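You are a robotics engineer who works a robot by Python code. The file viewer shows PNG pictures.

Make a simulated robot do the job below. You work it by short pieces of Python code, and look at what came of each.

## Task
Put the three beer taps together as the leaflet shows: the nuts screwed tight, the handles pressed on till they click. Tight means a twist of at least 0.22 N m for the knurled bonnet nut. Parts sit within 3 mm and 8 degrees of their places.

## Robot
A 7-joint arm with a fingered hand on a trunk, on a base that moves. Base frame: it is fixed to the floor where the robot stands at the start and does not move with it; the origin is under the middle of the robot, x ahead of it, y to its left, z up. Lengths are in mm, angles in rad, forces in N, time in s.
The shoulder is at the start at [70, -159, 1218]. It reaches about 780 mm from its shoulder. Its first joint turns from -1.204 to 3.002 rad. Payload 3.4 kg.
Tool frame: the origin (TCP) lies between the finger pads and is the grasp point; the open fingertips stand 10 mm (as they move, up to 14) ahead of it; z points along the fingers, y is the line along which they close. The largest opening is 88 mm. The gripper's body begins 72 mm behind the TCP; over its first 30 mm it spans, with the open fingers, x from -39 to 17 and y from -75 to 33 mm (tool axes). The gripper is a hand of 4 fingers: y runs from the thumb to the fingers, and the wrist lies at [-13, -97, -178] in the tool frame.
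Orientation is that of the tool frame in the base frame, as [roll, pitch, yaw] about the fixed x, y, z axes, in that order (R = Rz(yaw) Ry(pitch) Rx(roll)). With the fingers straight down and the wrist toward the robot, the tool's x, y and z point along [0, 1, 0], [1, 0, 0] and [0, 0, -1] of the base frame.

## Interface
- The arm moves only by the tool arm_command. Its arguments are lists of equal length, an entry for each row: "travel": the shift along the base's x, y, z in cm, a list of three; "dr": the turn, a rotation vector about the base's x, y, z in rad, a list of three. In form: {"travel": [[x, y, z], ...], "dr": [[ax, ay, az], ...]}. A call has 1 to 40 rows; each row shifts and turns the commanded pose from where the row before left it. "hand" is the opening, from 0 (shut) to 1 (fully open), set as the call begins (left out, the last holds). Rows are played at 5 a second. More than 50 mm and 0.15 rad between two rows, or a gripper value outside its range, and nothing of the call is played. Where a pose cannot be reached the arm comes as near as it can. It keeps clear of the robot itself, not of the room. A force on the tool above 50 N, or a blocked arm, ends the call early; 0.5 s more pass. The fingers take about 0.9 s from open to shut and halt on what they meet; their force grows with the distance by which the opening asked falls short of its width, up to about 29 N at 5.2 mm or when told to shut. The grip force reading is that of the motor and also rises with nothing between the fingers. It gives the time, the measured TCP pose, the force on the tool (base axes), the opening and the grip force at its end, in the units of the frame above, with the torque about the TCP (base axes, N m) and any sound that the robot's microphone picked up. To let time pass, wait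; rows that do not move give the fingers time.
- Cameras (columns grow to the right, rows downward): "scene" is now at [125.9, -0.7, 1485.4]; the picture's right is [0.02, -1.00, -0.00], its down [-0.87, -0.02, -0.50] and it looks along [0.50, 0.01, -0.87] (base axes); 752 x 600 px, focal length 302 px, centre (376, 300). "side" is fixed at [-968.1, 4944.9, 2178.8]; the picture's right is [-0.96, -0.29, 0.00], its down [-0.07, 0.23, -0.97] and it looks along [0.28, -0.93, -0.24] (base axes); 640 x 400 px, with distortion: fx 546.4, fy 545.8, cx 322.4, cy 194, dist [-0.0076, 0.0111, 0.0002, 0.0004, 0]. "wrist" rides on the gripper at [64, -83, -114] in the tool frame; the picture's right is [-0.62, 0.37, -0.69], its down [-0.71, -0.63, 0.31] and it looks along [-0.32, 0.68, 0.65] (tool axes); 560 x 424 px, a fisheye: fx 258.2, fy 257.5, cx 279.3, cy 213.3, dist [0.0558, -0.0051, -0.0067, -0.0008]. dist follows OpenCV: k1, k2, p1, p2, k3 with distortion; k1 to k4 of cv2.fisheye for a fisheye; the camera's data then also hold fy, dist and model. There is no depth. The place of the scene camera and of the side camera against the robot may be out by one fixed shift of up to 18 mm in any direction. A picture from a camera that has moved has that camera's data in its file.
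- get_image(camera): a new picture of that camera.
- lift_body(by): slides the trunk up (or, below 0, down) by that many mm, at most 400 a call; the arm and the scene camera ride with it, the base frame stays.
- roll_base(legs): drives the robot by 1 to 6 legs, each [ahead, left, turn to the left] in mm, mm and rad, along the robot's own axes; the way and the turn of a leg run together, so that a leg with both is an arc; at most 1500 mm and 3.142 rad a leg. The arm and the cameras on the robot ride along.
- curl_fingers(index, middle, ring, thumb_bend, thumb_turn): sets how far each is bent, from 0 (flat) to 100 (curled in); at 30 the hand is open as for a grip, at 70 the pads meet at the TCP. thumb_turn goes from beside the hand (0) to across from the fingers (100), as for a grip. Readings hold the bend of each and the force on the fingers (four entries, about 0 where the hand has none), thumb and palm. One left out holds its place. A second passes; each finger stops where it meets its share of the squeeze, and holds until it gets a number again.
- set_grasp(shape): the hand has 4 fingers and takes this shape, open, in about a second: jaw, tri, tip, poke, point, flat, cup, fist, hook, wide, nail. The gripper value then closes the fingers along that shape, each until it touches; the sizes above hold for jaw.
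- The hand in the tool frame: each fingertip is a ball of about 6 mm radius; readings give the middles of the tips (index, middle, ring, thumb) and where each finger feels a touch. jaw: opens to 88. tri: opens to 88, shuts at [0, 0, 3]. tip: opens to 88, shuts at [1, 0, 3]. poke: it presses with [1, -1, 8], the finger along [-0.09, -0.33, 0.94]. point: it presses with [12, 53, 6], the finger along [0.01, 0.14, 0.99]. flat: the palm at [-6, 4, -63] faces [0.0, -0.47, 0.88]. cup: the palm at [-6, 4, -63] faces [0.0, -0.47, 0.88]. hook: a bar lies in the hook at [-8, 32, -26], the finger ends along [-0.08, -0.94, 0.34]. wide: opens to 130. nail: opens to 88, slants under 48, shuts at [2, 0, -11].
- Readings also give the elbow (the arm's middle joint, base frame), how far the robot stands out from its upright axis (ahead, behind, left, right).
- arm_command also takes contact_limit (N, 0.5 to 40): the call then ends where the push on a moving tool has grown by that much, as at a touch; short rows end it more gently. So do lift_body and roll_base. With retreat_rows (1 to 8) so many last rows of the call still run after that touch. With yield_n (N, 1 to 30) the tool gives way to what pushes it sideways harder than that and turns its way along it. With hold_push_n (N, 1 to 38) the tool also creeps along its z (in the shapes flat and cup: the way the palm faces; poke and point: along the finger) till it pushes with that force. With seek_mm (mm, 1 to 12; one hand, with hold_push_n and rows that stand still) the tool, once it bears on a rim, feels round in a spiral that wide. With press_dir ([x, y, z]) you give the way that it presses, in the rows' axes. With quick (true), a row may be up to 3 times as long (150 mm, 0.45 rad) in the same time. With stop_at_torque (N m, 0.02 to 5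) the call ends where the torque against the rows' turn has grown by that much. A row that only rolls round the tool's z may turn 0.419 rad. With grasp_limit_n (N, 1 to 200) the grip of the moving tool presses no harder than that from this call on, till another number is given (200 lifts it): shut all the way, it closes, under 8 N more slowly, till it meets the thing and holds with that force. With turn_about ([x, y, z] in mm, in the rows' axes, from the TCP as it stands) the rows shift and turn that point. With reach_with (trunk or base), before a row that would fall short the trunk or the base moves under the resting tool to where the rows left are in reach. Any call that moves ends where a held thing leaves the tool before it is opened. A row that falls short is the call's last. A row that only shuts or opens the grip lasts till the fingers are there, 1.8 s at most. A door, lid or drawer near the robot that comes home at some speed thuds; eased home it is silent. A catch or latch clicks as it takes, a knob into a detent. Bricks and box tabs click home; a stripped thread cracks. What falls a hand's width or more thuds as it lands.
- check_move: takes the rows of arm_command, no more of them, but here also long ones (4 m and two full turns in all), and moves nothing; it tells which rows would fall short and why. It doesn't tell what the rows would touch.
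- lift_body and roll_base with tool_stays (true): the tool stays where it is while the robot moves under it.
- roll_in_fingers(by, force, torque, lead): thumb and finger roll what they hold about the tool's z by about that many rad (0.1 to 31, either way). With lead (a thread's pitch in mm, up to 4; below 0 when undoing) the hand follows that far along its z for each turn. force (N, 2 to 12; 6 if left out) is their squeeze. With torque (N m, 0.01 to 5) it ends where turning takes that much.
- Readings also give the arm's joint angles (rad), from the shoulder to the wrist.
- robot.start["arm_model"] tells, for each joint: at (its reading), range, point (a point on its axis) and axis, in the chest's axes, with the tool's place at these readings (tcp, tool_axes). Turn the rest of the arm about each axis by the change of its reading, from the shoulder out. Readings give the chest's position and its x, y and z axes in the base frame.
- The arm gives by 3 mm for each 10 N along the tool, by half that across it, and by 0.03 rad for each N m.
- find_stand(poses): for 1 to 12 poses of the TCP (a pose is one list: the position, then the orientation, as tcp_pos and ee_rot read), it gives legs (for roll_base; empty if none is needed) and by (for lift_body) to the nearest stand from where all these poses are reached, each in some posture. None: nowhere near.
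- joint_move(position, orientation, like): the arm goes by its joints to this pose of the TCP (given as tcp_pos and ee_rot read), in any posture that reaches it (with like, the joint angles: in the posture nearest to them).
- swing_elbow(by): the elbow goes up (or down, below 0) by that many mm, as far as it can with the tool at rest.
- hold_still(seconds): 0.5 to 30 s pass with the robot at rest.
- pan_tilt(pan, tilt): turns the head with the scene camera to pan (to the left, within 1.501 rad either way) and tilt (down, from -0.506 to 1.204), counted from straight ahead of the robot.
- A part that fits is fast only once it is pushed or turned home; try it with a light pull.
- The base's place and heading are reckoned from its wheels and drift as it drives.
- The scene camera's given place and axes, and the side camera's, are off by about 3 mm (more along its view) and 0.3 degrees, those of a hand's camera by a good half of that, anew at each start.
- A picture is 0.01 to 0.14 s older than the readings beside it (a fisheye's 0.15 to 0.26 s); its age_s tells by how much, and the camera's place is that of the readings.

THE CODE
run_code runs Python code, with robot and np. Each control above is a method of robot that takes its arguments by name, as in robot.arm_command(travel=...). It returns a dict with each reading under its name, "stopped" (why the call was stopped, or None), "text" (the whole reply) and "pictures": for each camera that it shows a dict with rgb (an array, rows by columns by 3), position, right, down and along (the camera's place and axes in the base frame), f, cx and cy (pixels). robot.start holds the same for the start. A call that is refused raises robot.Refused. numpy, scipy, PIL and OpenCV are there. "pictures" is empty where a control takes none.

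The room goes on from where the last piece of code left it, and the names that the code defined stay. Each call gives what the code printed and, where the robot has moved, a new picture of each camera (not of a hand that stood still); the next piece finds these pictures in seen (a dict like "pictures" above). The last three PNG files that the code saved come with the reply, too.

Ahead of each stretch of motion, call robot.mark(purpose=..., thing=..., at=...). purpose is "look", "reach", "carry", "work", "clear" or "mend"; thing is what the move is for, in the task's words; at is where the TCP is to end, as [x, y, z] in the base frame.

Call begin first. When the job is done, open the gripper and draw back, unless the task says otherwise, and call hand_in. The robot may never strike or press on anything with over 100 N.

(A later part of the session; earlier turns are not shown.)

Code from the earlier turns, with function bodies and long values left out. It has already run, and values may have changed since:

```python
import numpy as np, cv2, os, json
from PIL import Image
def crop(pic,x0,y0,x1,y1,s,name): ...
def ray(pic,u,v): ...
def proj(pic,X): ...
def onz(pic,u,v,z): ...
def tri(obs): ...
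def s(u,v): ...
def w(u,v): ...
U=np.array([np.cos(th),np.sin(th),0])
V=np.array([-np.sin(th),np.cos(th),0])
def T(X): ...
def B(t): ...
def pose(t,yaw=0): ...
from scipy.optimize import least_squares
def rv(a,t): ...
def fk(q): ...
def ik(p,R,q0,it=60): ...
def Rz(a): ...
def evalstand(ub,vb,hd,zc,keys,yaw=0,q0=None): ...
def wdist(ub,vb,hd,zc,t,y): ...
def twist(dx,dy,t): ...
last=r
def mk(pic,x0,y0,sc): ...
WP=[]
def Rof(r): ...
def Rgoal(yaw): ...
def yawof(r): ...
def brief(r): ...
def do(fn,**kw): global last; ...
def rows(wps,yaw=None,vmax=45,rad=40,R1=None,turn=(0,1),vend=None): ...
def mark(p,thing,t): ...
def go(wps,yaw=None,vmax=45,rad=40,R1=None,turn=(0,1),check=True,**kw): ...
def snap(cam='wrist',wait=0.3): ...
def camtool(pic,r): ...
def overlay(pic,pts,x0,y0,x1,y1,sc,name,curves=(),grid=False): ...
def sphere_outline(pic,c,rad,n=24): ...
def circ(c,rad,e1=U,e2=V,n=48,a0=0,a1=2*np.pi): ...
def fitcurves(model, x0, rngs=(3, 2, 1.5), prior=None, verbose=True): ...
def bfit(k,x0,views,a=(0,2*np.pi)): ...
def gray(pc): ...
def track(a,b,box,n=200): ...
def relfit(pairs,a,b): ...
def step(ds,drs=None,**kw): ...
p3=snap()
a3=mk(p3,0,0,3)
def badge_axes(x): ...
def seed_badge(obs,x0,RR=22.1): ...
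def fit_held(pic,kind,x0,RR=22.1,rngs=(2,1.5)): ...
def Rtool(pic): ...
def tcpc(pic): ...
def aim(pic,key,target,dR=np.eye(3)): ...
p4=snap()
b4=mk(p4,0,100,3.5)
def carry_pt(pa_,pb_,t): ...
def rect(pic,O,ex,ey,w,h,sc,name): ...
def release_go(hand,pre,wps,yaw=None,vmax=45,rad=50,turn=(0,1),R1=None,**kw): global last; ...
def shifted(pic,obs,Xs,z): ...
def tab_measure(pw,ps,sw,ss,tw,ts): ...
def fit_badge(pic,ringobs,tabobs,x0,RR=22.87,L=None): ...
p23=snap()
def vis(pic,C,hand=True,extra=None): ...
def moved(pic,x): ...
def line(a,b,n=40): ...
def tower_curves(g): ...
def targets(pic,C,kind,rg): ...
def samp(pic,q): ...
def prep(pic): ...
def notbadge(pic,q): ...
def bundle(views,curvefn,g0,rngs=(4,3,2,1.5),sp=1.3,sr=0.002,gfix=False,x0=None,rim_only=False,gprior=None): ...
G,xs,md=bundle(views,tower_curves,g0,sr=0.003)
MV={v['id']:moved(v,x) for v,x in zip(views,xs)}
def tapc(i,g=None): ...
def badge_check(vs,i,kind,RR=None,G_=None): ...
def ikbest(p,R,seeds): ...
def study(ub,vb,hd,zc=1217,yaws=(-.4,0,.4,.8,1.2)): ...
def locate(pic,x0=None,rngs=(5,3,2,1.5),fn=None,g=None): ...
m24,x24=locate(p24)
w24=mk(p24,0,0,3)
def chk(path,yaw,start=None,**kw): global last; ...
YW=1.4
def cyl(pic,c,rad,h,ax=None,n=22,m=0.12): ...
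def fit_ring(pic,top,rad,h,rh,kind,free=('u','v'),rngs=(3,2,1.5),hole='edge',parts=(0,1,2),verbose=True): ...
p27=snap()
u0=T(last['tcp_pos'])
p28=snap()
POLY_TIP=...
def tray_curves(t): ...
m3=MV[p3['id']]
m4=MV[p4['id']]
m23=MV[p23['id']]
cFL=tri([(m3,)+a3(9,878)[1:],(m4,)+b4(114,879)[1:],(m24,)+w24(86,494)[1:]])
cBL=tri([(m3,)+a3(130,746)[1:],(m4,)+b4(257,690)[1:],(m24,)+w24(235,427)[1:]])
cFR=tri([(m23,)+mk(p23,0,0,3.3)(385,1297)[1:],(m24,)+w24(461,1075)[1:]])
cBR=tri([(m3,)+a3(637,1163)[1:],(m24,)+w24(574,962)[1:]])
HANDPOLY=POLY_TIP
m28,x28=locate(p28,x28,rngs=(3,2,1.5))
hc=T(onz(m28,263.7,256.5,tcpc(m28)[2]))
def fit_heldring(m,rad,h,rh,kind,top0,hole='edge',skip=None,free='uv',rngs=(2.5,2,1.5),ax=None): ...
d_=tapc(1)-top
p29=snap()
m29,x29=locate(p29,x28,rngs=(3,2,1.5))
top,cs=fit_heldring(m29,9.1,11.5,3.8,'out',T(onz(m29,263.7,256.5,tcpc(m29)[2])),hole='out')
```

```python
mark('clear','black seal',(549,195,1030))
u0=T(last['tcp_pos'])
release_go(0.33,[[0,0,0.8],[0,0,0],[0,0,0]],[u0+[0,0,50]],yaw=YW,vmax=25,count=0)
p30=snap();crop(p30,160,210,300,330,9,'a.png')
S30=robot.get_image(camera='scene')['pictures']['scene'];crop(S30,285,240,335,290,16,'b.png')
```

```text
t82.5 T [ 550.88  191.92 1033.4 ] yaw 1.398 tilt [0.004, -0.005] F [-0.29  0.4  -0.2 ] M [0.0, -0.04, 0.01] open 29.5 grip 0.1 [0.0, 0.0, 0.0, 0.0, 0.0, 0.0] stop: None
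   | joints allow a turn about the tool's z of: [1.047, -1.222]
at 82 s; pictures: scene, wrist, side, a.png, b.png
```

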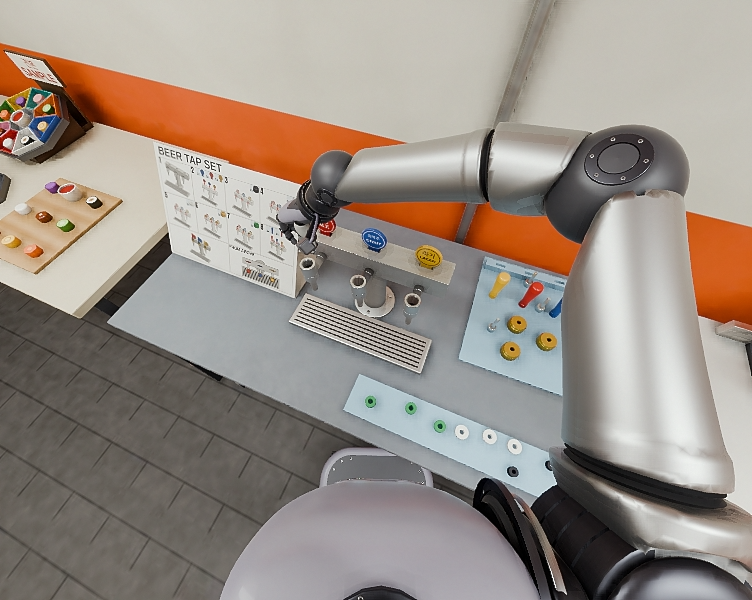

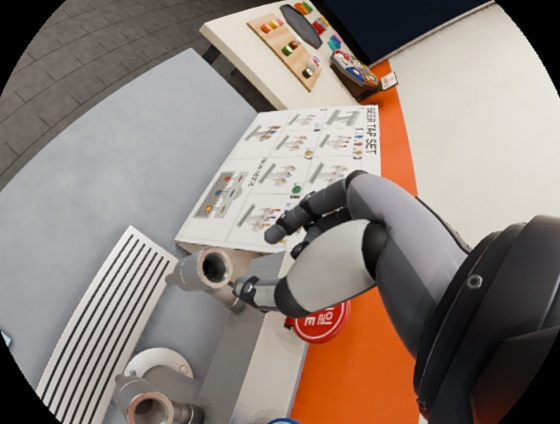

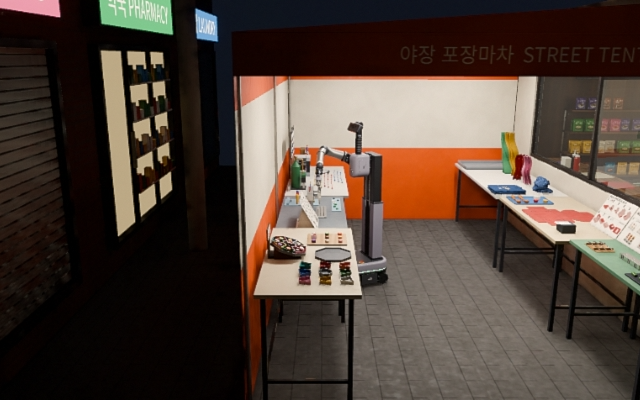

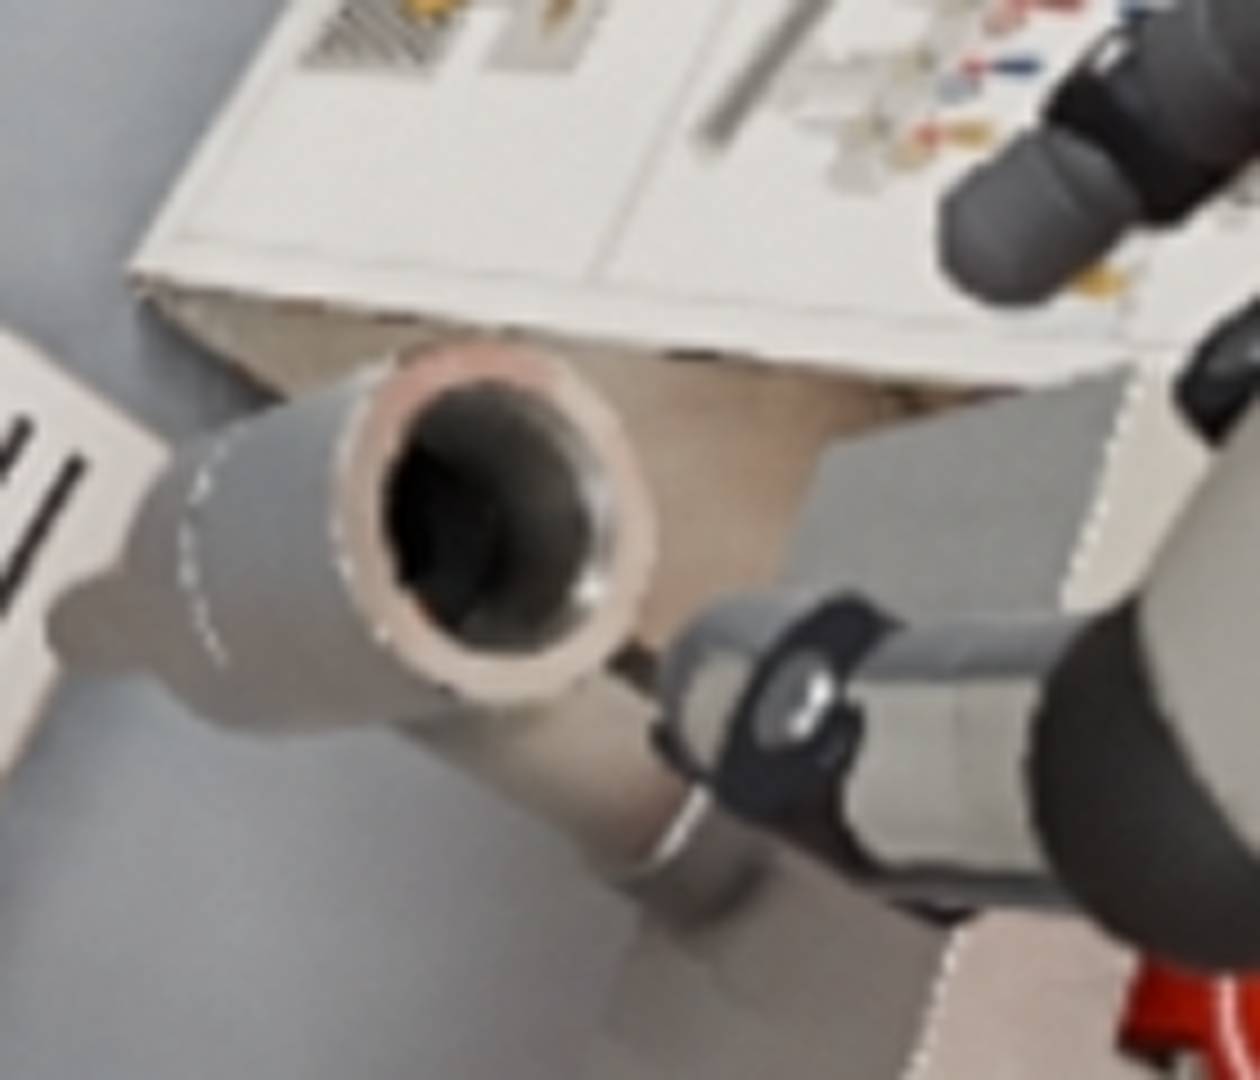

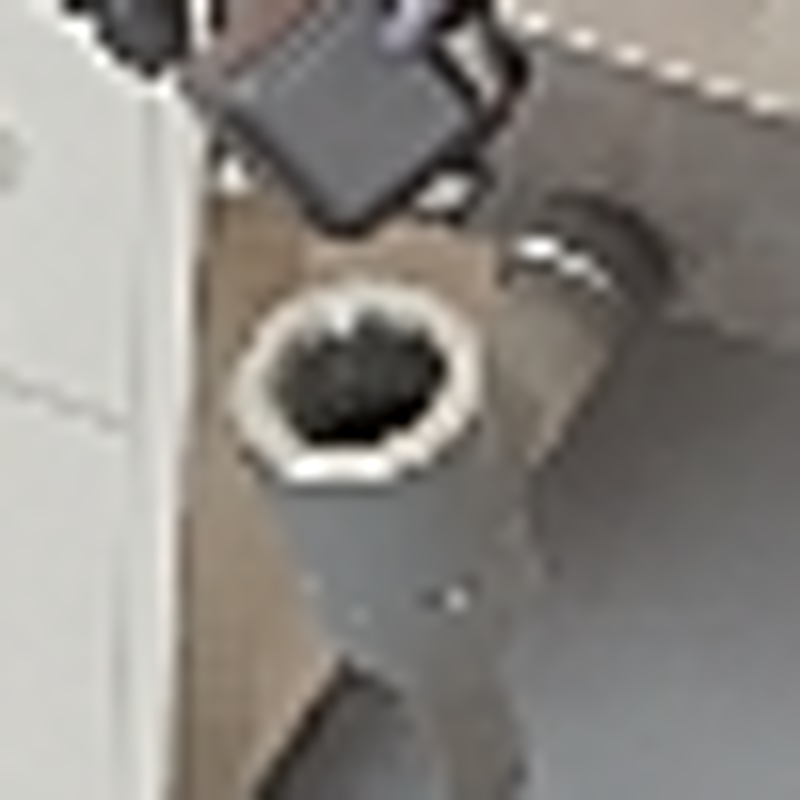

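```python
m30,x30=locate(p30,rngs=(4,3,2,1.5))
def bore_view(m,i,name,depth=19.5):
    q=proj(m,B(tapc(i))).astype(int);b=dict(m);b['rgb']=np.clip(255*(m['rgb']/110.)**0.6,0,255).astype(np.uint8)
    x0,y0=max(q[0]-22,0),min(q[1]-22,380)
    overlay(b,[],x0,y0,x0+44,y0+44,15,name,[circ(B(tapc(i)-[0,0,depth]),9.0,n=24),circ(B(tapc(i)-[0,0,depth]),3.8,n=12)])
    a=np.array(Image.open(name));crop(b,x0,y0,x0+44,y0+44,15,name);Image.fromarray(np.hstack([np.array(Image.open(name)),a])).save(name)
ims=[snap(wait=0)['rgb'].astype(float) for i in range(6)];del WP[-6:]
mm=dict(m30);mm['rgb']=np.mean(ims,0)
bore_view(mm,1,'a.png')
```

```text
view corr [-0.41  1.02 -1.72] [0.15 0.56 1.16] med 0.26
at 82 s; pictures: a.png
```

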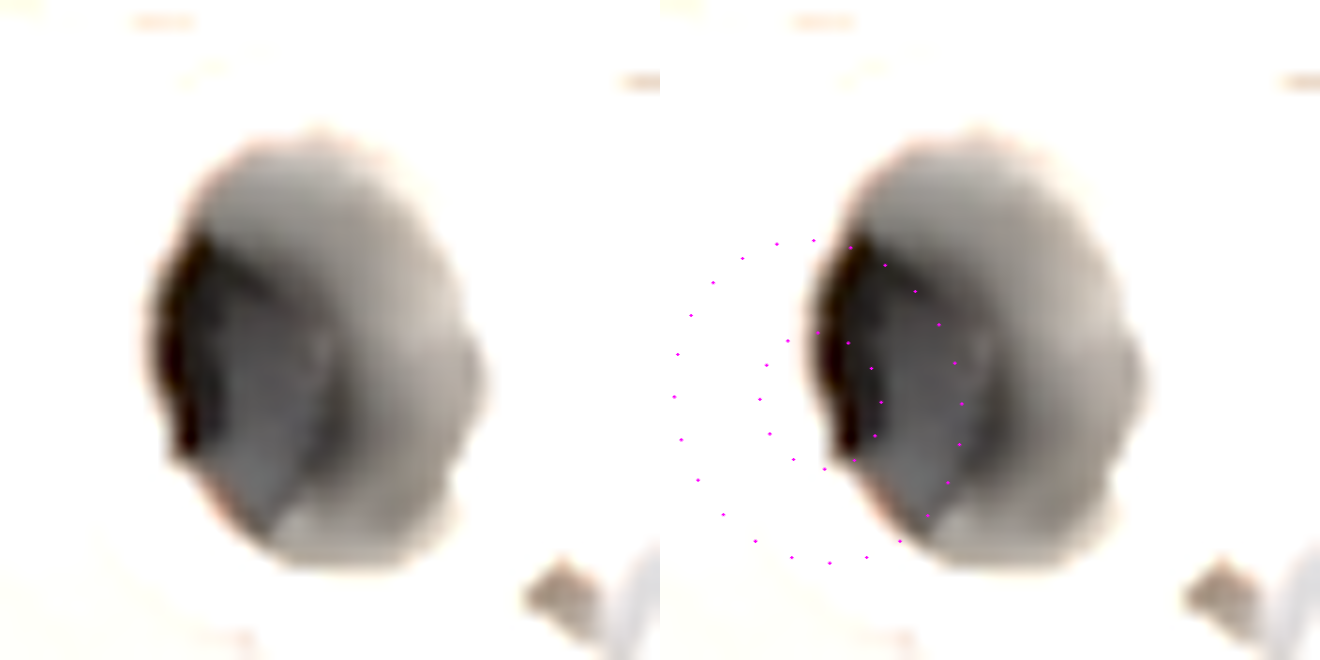

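```python
CT=np.array([63.8,-85.3,-117.0]);ZM=767.5
prep(p27);print('pinch at grasp 1',tcpc(p27),T(p27['tcp']))
SR,SH,SHOLE=9.25,11.7,3.85
d,_=fit_ring(p27,T(onz(p27,207.5,366,ZM+SH)),SR,SH,SHOLE,'out')
k2=np.array([d['u'],d['v'],0])+(T(p27['tcp'])-tcpc(p27));print(k2)
mark('reach','black seal',(k2[0],k2[1],781))
go([(520,-75,1020),(490,-220,880),(k2[0],k2[1],825),(k2[0],k2[1],802)],YW,rad=60,hand=0.38)
p31=snap();prep(p31)
q=proj(p31,B((d['u'],d['v'],ZM+SH)));print(q)
def ring_on_mat(pic,guess,rad,h,rh,kind,hole='edge',show='a.png',rngs=(5,3,2,1.5)):
    top,cs=fit_heldring(pic,rad,h,rh,kind,np.r_[guess[:2],ZM+h],hole=hole,skip=[[229,288],[238,277],[256,276],[262,281],[300,275],[300,330],[229,305]],rngs=rngs)
    print('top',top,'rel pinch',top-tcpc(pic))
    if show: overlay(pic,[],195,205,315,325,8,show,cs)
    return top-tcpc(pic)
rel=ring_on_mat(p31,(d['u'],d['v']),SR,SH,SHOLE,'out',hole='out')
```

```text
pinch at grasp 1 [ 364.46 -262.38  778.19] [ 365.93 -264.23  781.  ]
{'u': 353.99, 'v': -331.44, 'z': 779.2, 'r': 9.25, 'h': 11.7, 'rh': 3.85}
[ 355.47 -333.3     2.81]
t87.2 T [ 355.23 -334.47  804.4 ] yaw 1.399 tilt [-0.009, 0.002] F [-0.03 -0.1  -0.6 ] M [0.01, -0.03, -0.04] open 33.5 grip 0.0 [0.1, 0.0, 0.0, 0.1, 0.0, 0.1] stop: None
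   | joints allow a turn about the tool's z of: [0.698, -4.712]
[242.09 264.78]
top [ 353.44 -331.44  779.2 ] rel pinch [  0.23   0.12 -22.48]
at 87 s; pictures: scene, wrist, side, a.png
```

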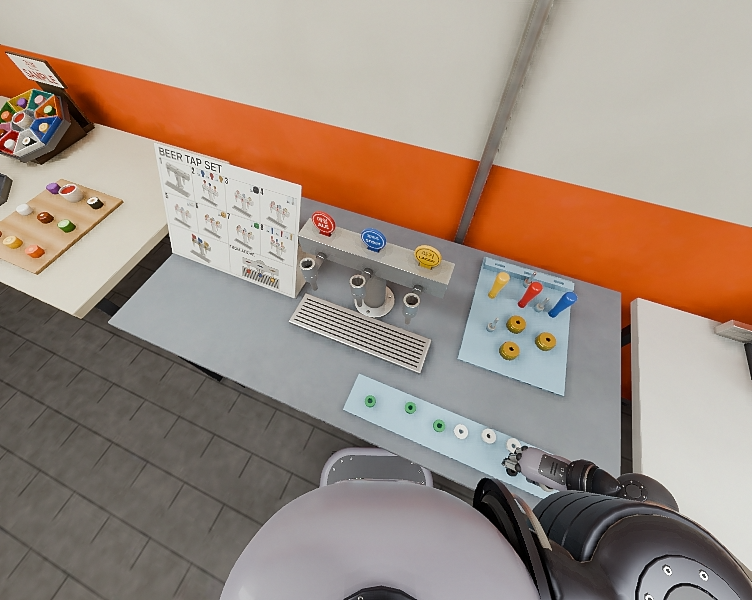

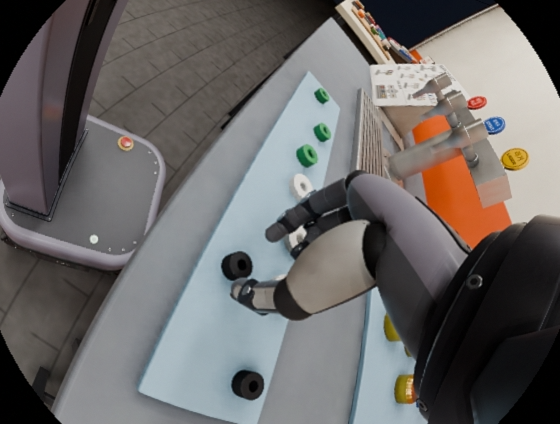

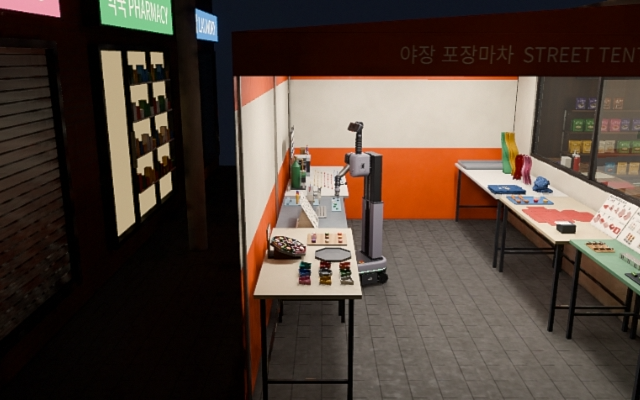

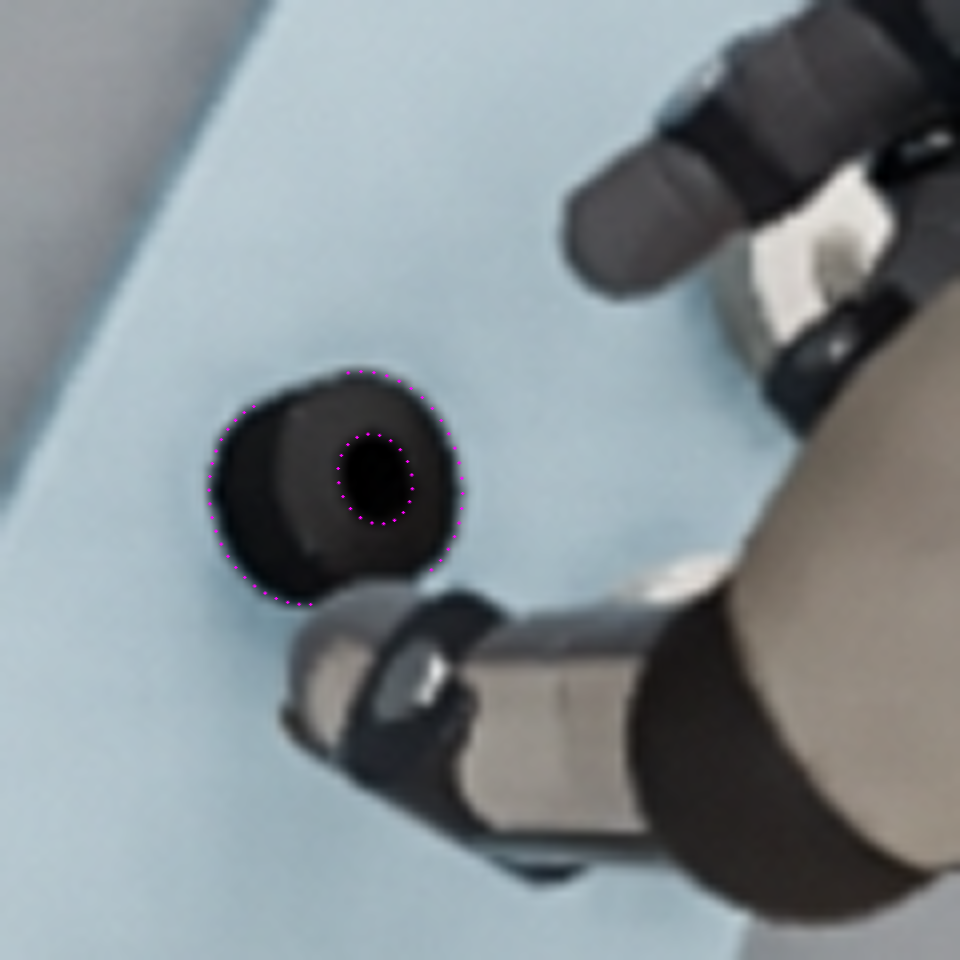

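```python
def ease(d,n):
    i=np.arange(n);w=np.minimum(np.minimum((i+1)/1.5,(n-i)/2.5),1);return [np.array(d,float)*x/w.sum() for x in w]
def close(N,n=3):
    step([[0,0,0]]*n,hand=0,grasp_limit_n=N);print('   tips',last['fingertips'])
    return last['finger forces'][0]>0.5*min(N,6) and last['finger forces'][4]>0.5*min(N,6)
step(ease(rel+[0,0,-0.3],4))
ok=close(5);pg=snap()
assert ok and 13<last['opening']<19
mark('carry','black seal',(547,80,985))
u0=T(last['tcp_pos'])
go([u0+[0,0,40],(490,-220,880),(515,-75,1012),(548,80,1025),(548,80,999)],YW,rad=60)
def over_tap(i,x0=None,rad=SR,h=SH,rh=SHOLE,kind='out',hole='out',dz=0.0,q0=(263.7,256.5),name='a.png'):
    pc=snap();m,x=locate(pc,x0,rngs=(4,3,2,1.5));prep(m)
    top,cs=fit_heldring(m,rad,h,rh,kind,T(onz(m,*q0,tcpc(m)[2]+dz)),hole=hole)
    print('top',top,'pinch',tcpc(m),'tap',tapc(i),'delta',tapc(i)-top)
    overlay(m,[],180,205,310,325,9,name,[c for c,k in tower_curves(G)][2*i-2:2*i]+cs);return m,x,top
m32,x32,top=over_tap(2,x29*0)
```

```text
t88.5 T [ 355.51 -332.89  780.5 ] yaw 1.399 tilt [-0.009, 0.002] F [-0.23  0.28  0.2 ] M [0.04, 0.01, -0.02] open 33.5 grip 0.0 [0.0, 0.0, 0.0, 0.0, 0.0, 0.1] stop: None
   | joints allow a turn about the tool's z of: [0.524, -4.712]
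t90.3 T [ 355.48 -332.98  780.4 ] yaw 1.399 tilt [-0.009, 0.002] F [ 0.16 -0.15 -0.5 ] M [-0.01, 0.03, 0.01] open 14.5 grip 5.6 [4.8, 0.0, 0.1, 0.0, 4.7, 0.0] stop: None
   | mean force: [-0.23, -0.07, -0.07]
   | touch: [[0.3, 10.0, 3.2], -, -, [0.3, -8.9, 2.7]]
   | joints allow a turn about the tool's z of: [0.524, -4.712]
   tips [[0.5, 13.7, 3.8], [-7.0, -2.8, -46.2], [-21.3, -5.9, -52.2], [0.6, -12.7, 3.2]]
t94.6 T [549.02  79.45 996.9 ] yaw 1.397 tilt [0.003, 0.002] F [0.48 0.9  0.  ] M [-0.03, 0.03, 0.02] open 14.5 grip 4.9 [4.7, 0.0, 0.0, 0.0, 4.7, 0.0] stop: None
   | touch: [[-0.1, 9.7, 2.9], -, -, [-0.5, -8.9, 2.6]]
   | joints allow a turn about the tool's z of: [2.793, -2.967]
view corr [ 0.18  1.98 -0.26] [0.77 0.37 2.12] med 0.34
top [547.97  84.11 996.26] pinch [547.3   83.84 996.26] tap [546.51  81.75 974.22] delta [ -1.46  -2.37 -22.04]
at 95 s; pictures: scene, wrist, side, a.png
```

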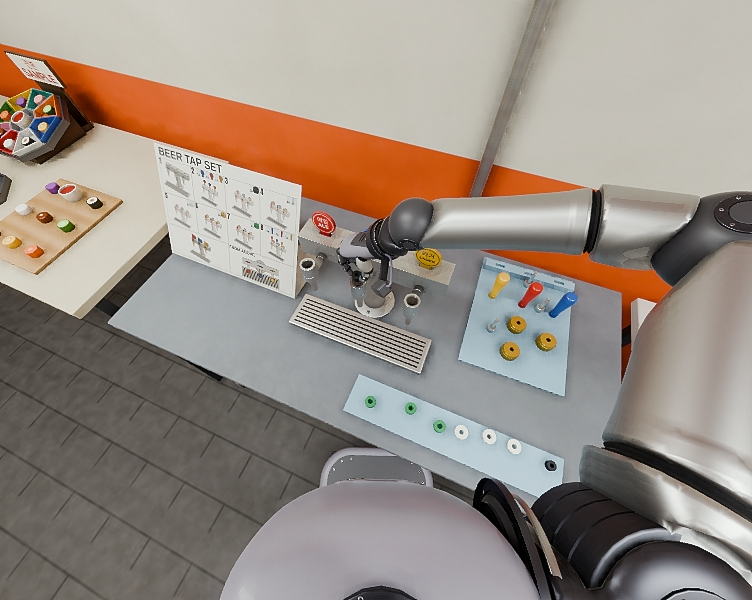

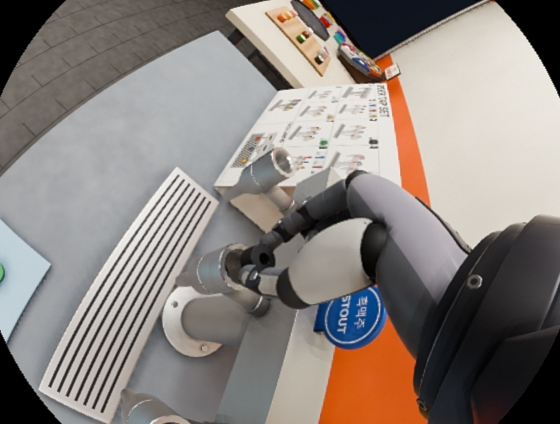

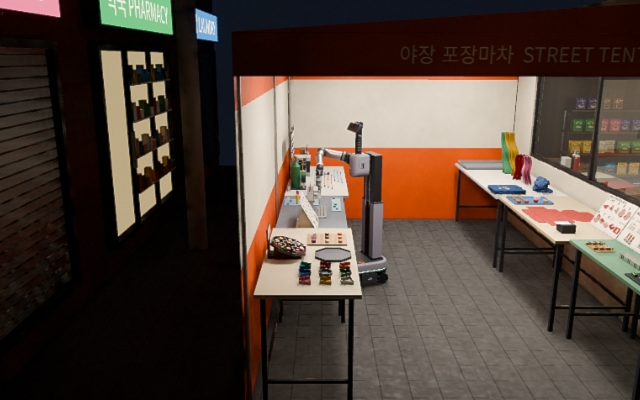

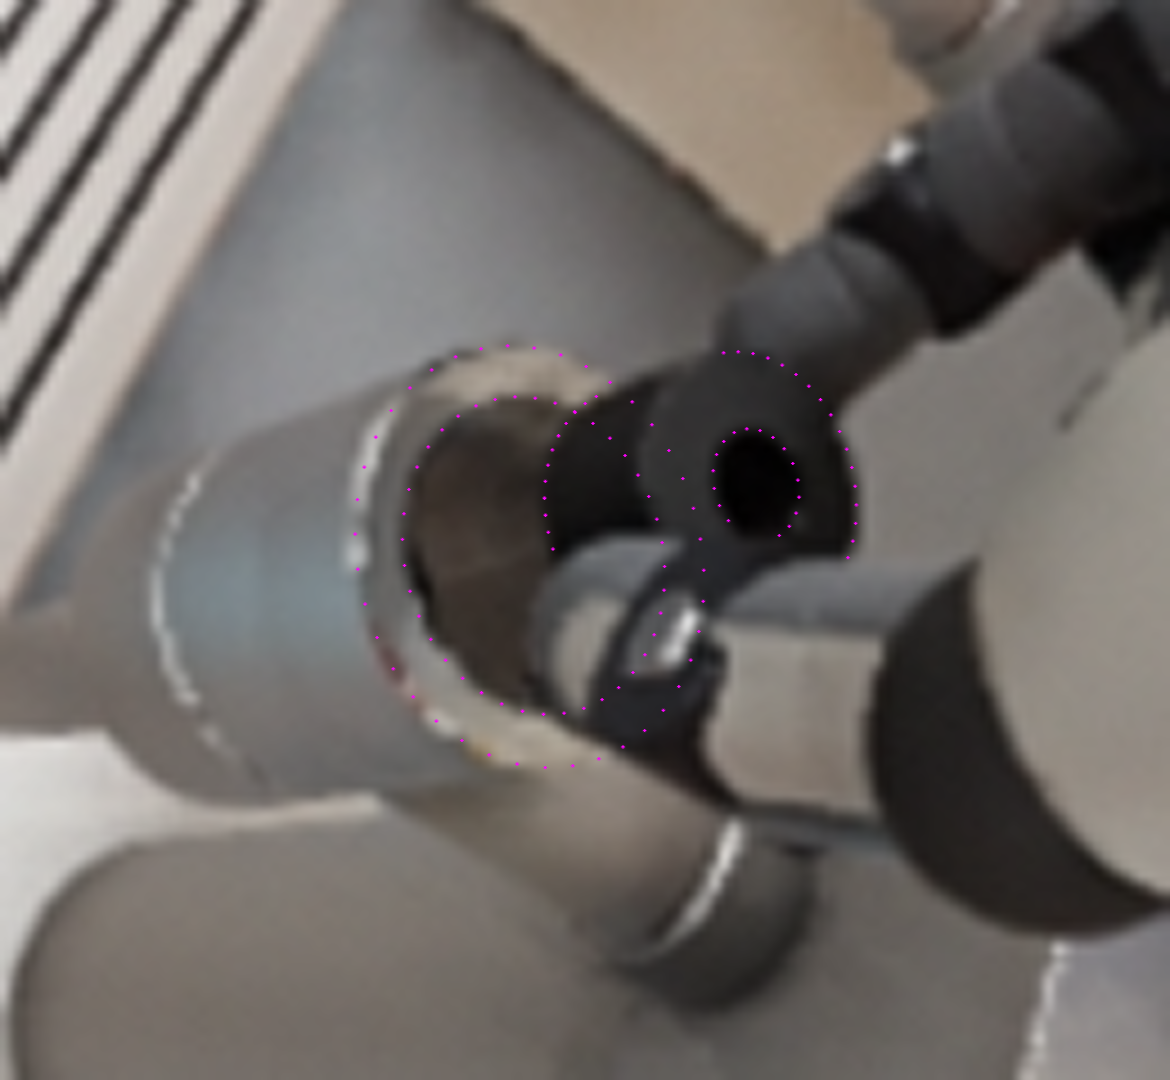

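```python
def seal_in(i,top,x):
    d_=tapc(i)-top;dz=d_[2]+9.7
    step([[d_[0]/2,d_[1]/2,dz*.25]]*2+[[0,0,dz*.22],[0,0,dz*.17],[0,0,dz*.11]],contact_limit=3)
    m,x,top=over_tap(i,x);return m,x,top
m33,x33,top=seal_in(2,top,x32)
if np.linalg.norm((tapc(2)-top)[:2])<1.6 and top[2]-tapc(2)[2]<11.3:
    mark('clear','black seal',(547,78,1030))
    u0=T(last['tcp_pos'])
    release_go(0.33,[[0,0,0.3],[0,0,0],[0,0,0]],[u0+[0,0,50]],yaw=YW,vmax=25,count=0)
    p34=snap();m34,x34=locate(p34,x33,rngs=(4,3,2,1.5));bore_view(m34,2,'b.png')
```

```text
t96.1 T [546.6   78.73 985.7 ] yaw 1.397 tilt [0.003, 0.0] F [-0.88 -0.15  0.  ] M [0.01, 0.01, 0.05] open 14.5 grip 4.9 [4.7, 0.0, 0.0, 0.0, 4.7, 0.0] stop: None
   | touch: [[0.5, 9.7, 3.4], -, -, [0.3, -9.7, 2.7]]
   | joints allow a turn about the tool's z of: [2.793, 0.0]
view corr [-0.2   1.51  2.27] [ 0.14 -2.11  0.87] med 0.39
top [546.1   81.3  985.03] pinch [545.32  81.   985.03] tap [546.51  81.75 974.22] delta [  0.41   0.44 -10.81]
t98.6 T [ 546.98   77.57 1038.1 ] yaw 1.406 tilt [0.004, 0.004] F [-0.71  0.74 -0.5 ] M [0.04, -0.02, 0.01] open 27.0 grip 0.1 [0.0, 0.0, 0.1, 0.1, 0.1, 0.1] stop: None
   | joints allow a turn about the tool's z of: [3.316, -2.967]
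view corr [ 1.01  1.33 -3.32] [ 0.38 -0.22  0.43] med 0.26
at 99 s; pictures: scene, wrist, side, a.png, b.png
```

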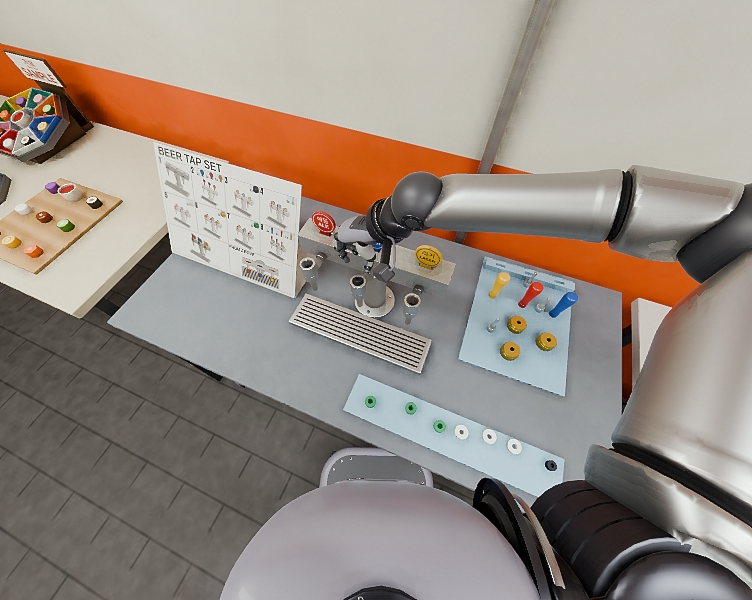

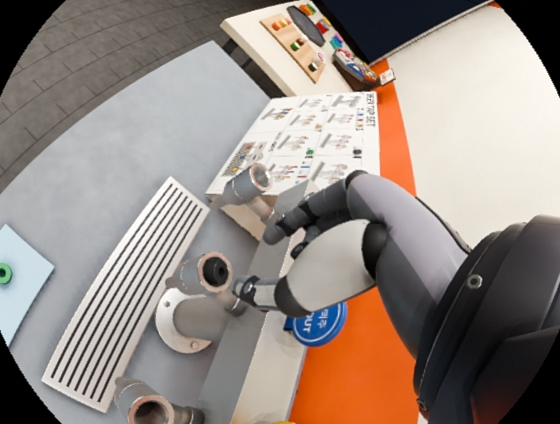

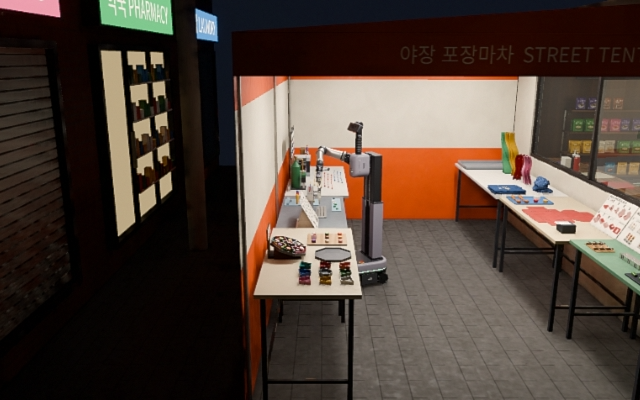

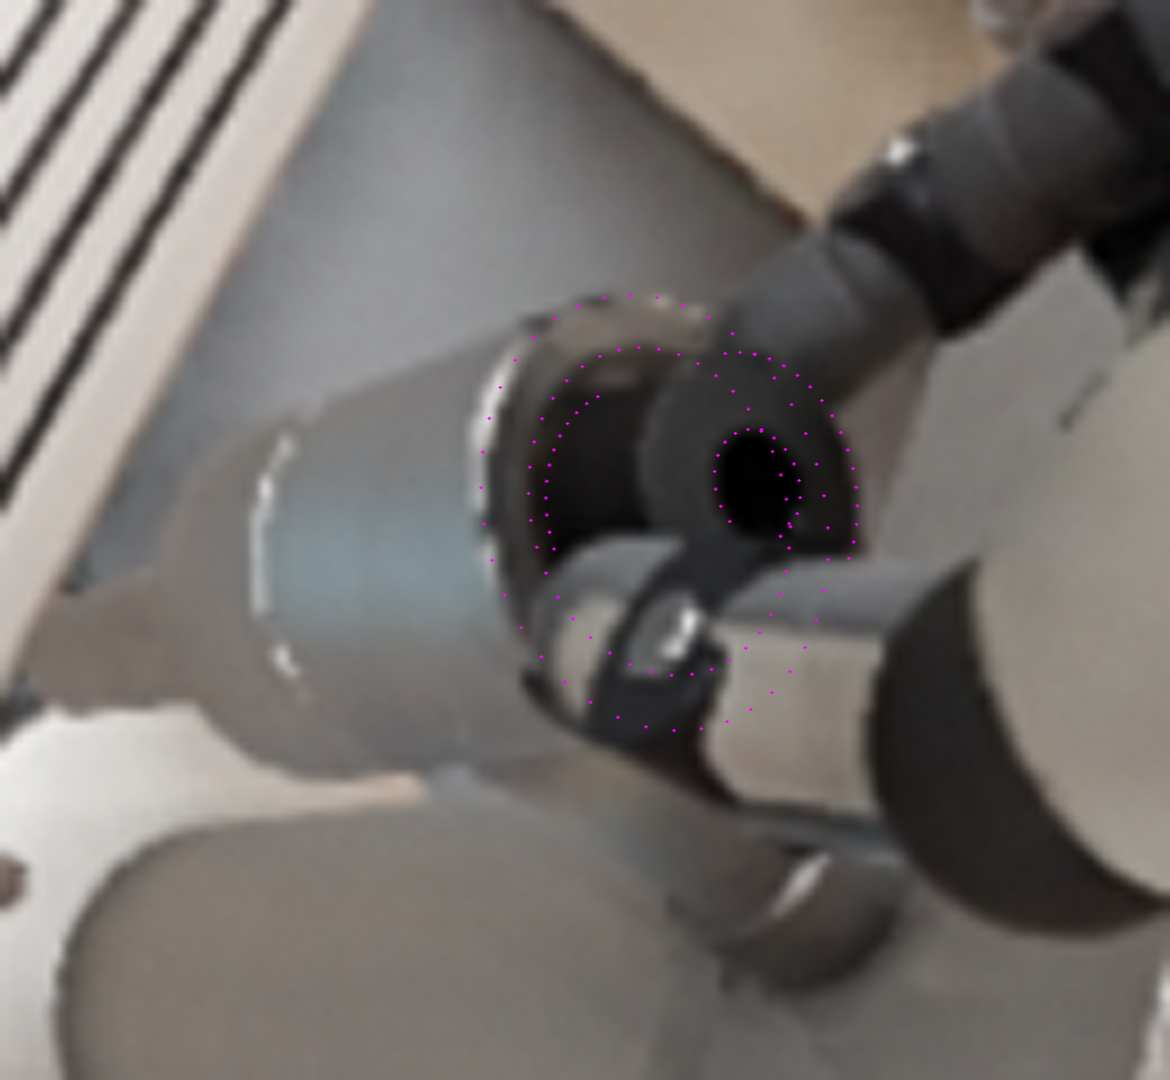

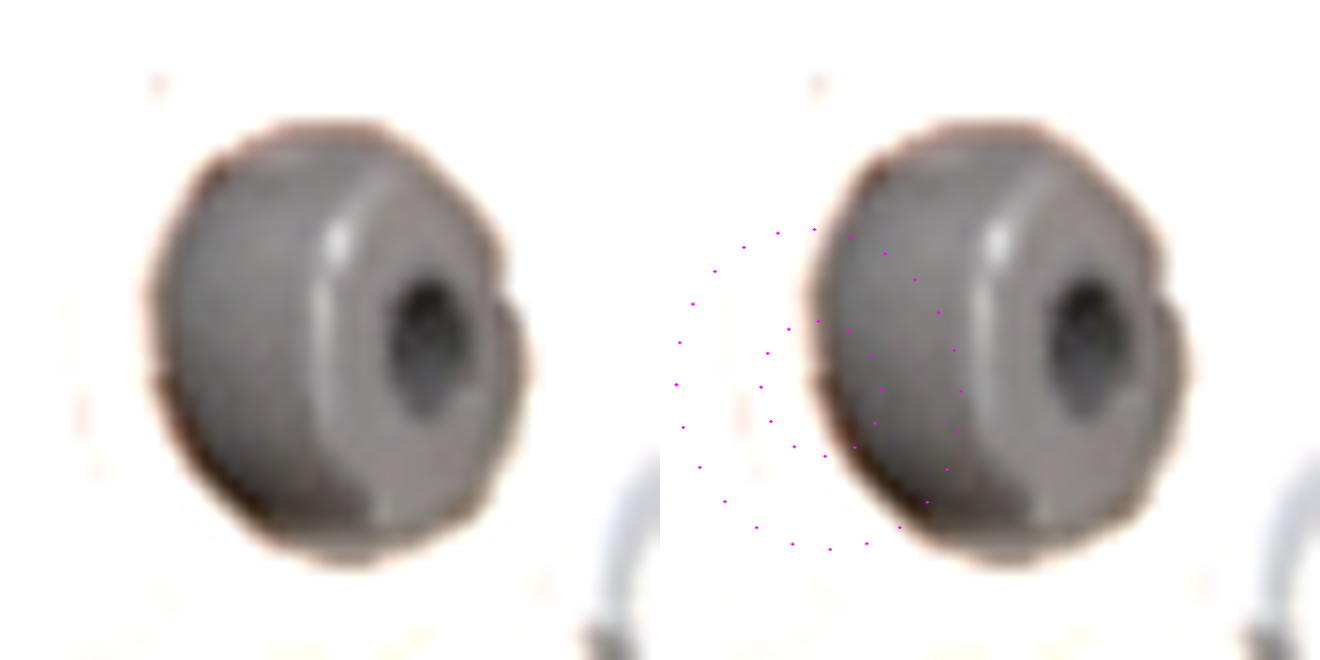

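```python
q=proj(m34,B(tapc(2))).astype(int);bx0,by0=q[0]-22,q[1]-22;bb=mk(m34,bx0,by0,15);prep(m34)
def axis(x): a=B([x[3],x[4],1.]);return a/np.linalg.norm(a)
def ortho(ax): e1=np.cross(V,ax);e1/=np.linalg.norm(e1);return e1,np.cross(ax,e1)
def fit_tilted(obs_top,obs_hole,obs_bot,x0,rad,h,rh):
    def res(x):
        c=B(x[:3]);ax=axis(x);o_=[]
        for obs,r_,off in((obs_top,rad,0),(obs_hole,rh,0),(obs_bot,rad,h)):
            for ob in obs:
                o,d_=ray(*ob);cc=c-off*ax;X=o+d_*((cc-o)@ax)/(d_@ax);o_.append(np.linalg.norm(X-cc)-r_)
        return np.r_[o_,((x[:3]-h/2*T(axis(x)))[:2]-tapc(2)[:2])/2*.3]
    s_=least_squares(res,x0);return s_.x,s_.fun
x,f=fit_tilted([bb(*a) for a in [(325,300),(340,230),(390,165),(328,420),(360,500),(490,230),(485,490)]],[bb(*a) for a in [(430,275),(388,340),(430,420),(472,340)]],[bb(*a) for a in [(150,300),(175,420),(190,195)]],np.r_[tapc(2)+[2,2,5],.3,.3],8.9,SH,3.85)
print('top rel',x[:3]-tapc(2),'axis',T(axis(x)),np.degrees(np.arccos(axis(x)[2])),f)
ax=axis(x);e1,e2=ortho(ax);Cc=circ(B(x[:3]),SR,e1,e2,36);hi=Cc[Cc[:,2].argmax()];print('highest',T(hi)-tapc(2),'lowest',T(Cc[Cc[:,2].argmin()])-tapc(2))
overlay(m34,[],bx0,by0,bx0+44,by0+44,18,'a.png',[Cc,Cc-SH*ax])
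S34=robot.get_image(camera='scene')['pictures']['scene'];crop(S34,338,264,378,304,20,'b.png')
print(tcpc(m34),last['fingertips'])
```

```text
top rel [3.7  1.74 2.22] axis [0.36 0.06 0.93] 21.08853207835511 [-0.29  0.3   0.84  0.04  0.79 -0.86  0.24 -0.26 -0.55  0.12 -0.1  -0.11 -1.16  0.55  0.24  0.21]
highest [-4.78  0.14  5.55] lowest [12.18  3.34 -1.11]
[ 545.93   81.34 1031.89] [[-0.1, 20.1, 3.9], [-8.1, -3.9, -39.3], [-21.9, -5.8, -47.6], [-0.3, -21.3, 2.6]]
at 99 s; pictures: a.png, b.png
```

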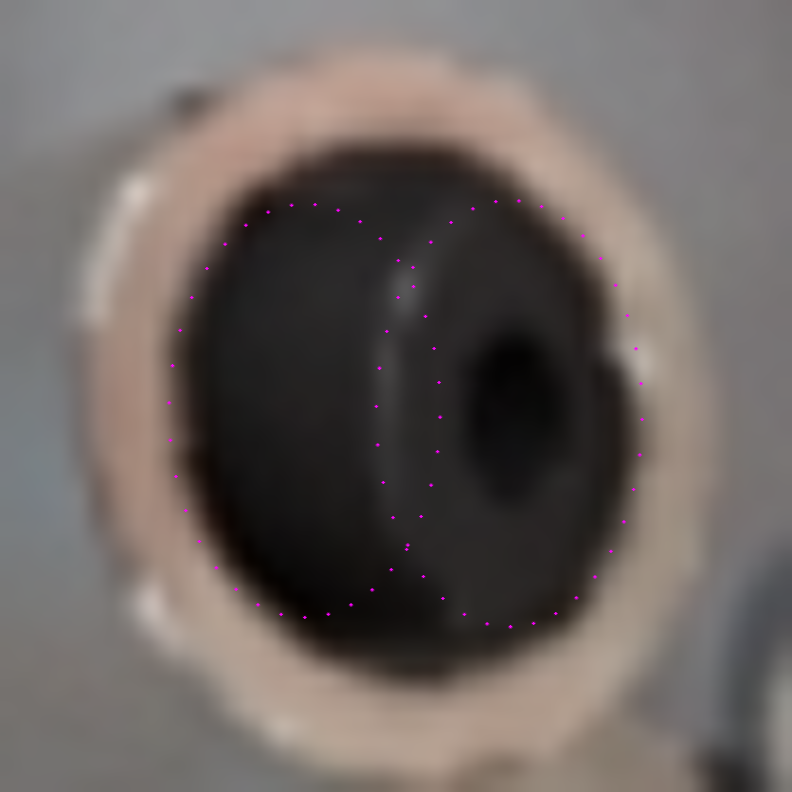

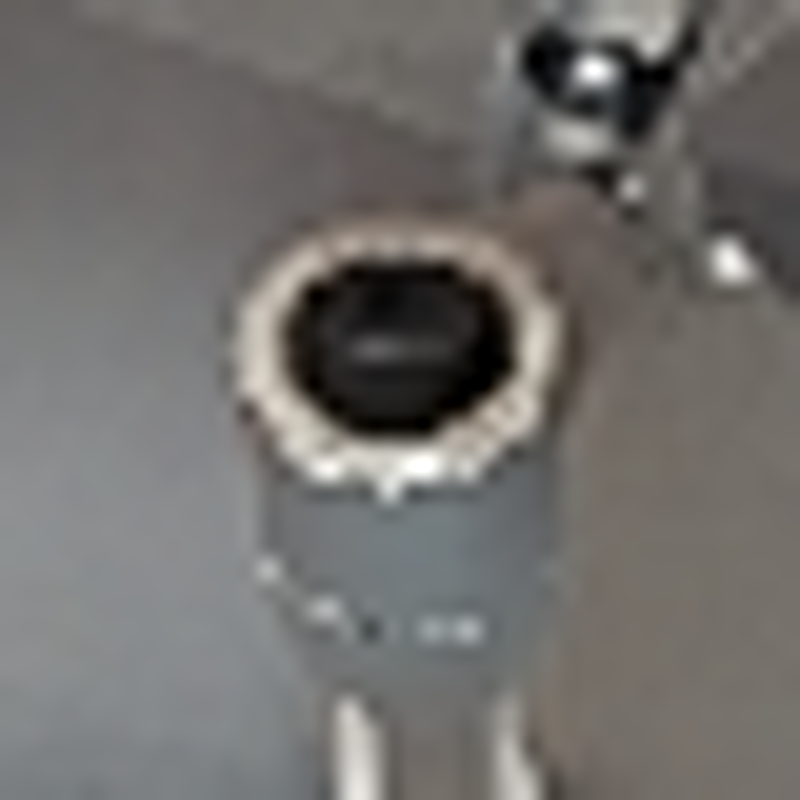

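```python
idx=T(Rtool(m34)@np.array([-0.1,20.1,3.7]))
tgt=tapc(2)+[-0.3,0.8,14]-idx
d_=tgt-tcpc(m34);u0=T(last['tcp_pos'])
mark('mend','black seal',u0+d_+[-3,0,-10])
go([u0+[d_[0],d_[1],d_[2]*.6],u0+d_],YW,vmax=20,rad=15)
p35=snap();m35,x35=locate(p35,x34,rngs=(4,3,2,1.5))
print('index rel tap',tcpc(m35)+T(Rtool(m35)@np.array(last['fingertips'][0]))-tapc(2))
overlay(m35,[],215,190,325,300,9,'a.png',[c for c,k in tower_curves(G)][2:4])
```

```text
t100.0 T [542.73  59.21 996.5 ] yaw 1.398 tilt [-0.002, -0.008] F [-0.01  0.32  0.1 ] M [-0.01, 0.02, 0.01] open 27.0 grip 0.0 [0.0, 0.0, 0.0, 0.1, 0.1, 0.1] stop: None
   | joints allow a turn about the tool's z of: [2.793, -2.967]
view corr [-0.91  2.22  1.61] [ 0.14 -0.13  1.19] med 0.31
index rel tap [-1.34  1.86 17.39]
at 100 s; pictures: scene, wrist, side, a.png
```

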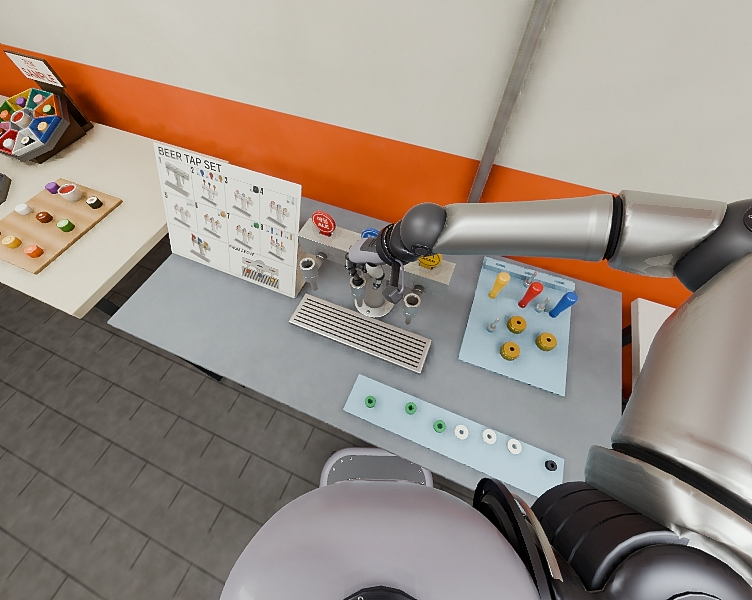

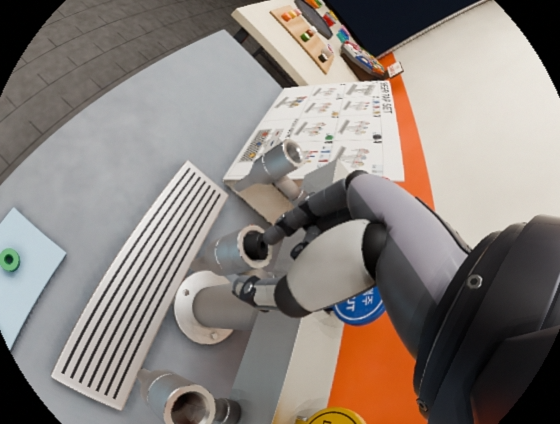

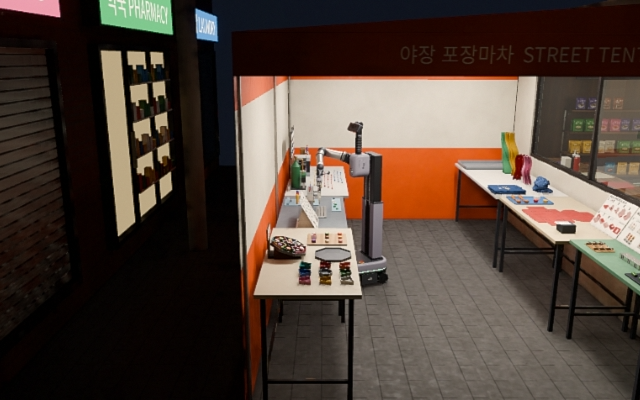

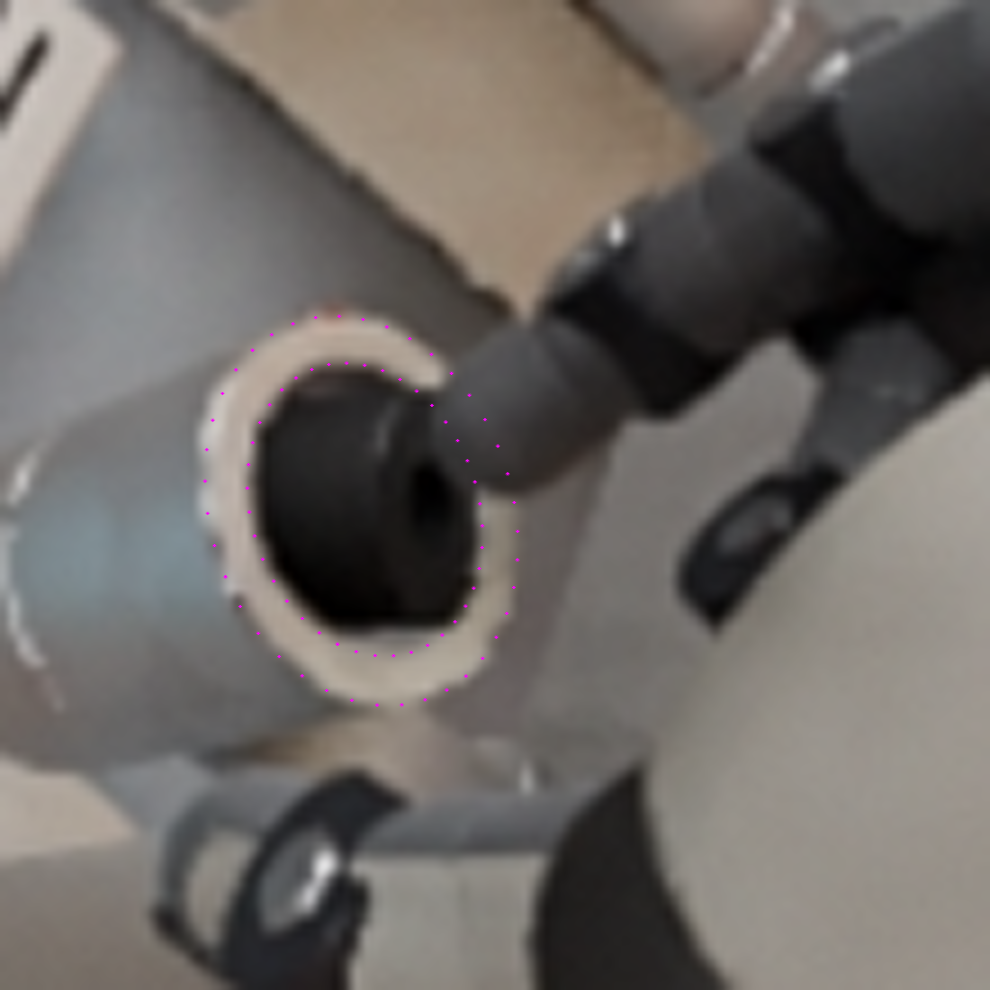

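```python
step([[0.6,-0.6,-3],[0.3,-0.4,-2.5]]+[[-0.42,0,-1.3]]*7,contact_limit=6);print(last['fingertips'])
p36=snap();m36,x36=locate(p36,x35,rngs=(4,3,2,1.5))
print('index rel tap',tcpc(m36)+T(Rtool(m36)@np.array(last['fingertips'][0]))-tapc(2))
overlay(m36,[],215,190,325,300,9,'a.png',[c for c,k in tower_curves(G)][2:4])
```

```text
t102.1 T [539.7   58.88 983.1 ] yaw 1.398 tilt [-0.004, -0.008] F [0.28 0.23 0.6 ] M [-0.04, -0.02, -0.01] open 27.0 grip 0.1 [0.1, 0.0, 0.1, 0.0, 0.0, 0.0] stop: None
   | joints allow a turn about the tool's z of: [2.793, 0.0]
[[-0.1, 20.1, 3.9], [-8.1, -3.9, -39.3], [-21.9, -5.8, -47.6], [-0.3, -21.3, 2.6]]
view corr [-0.75  2.51  0.88] [-0.9  -2.69  1.41] med 0.34
index rel tap [-2.73  0.06  2.74]
at 102 s; pictures: scene, wrist, side, a.png
```

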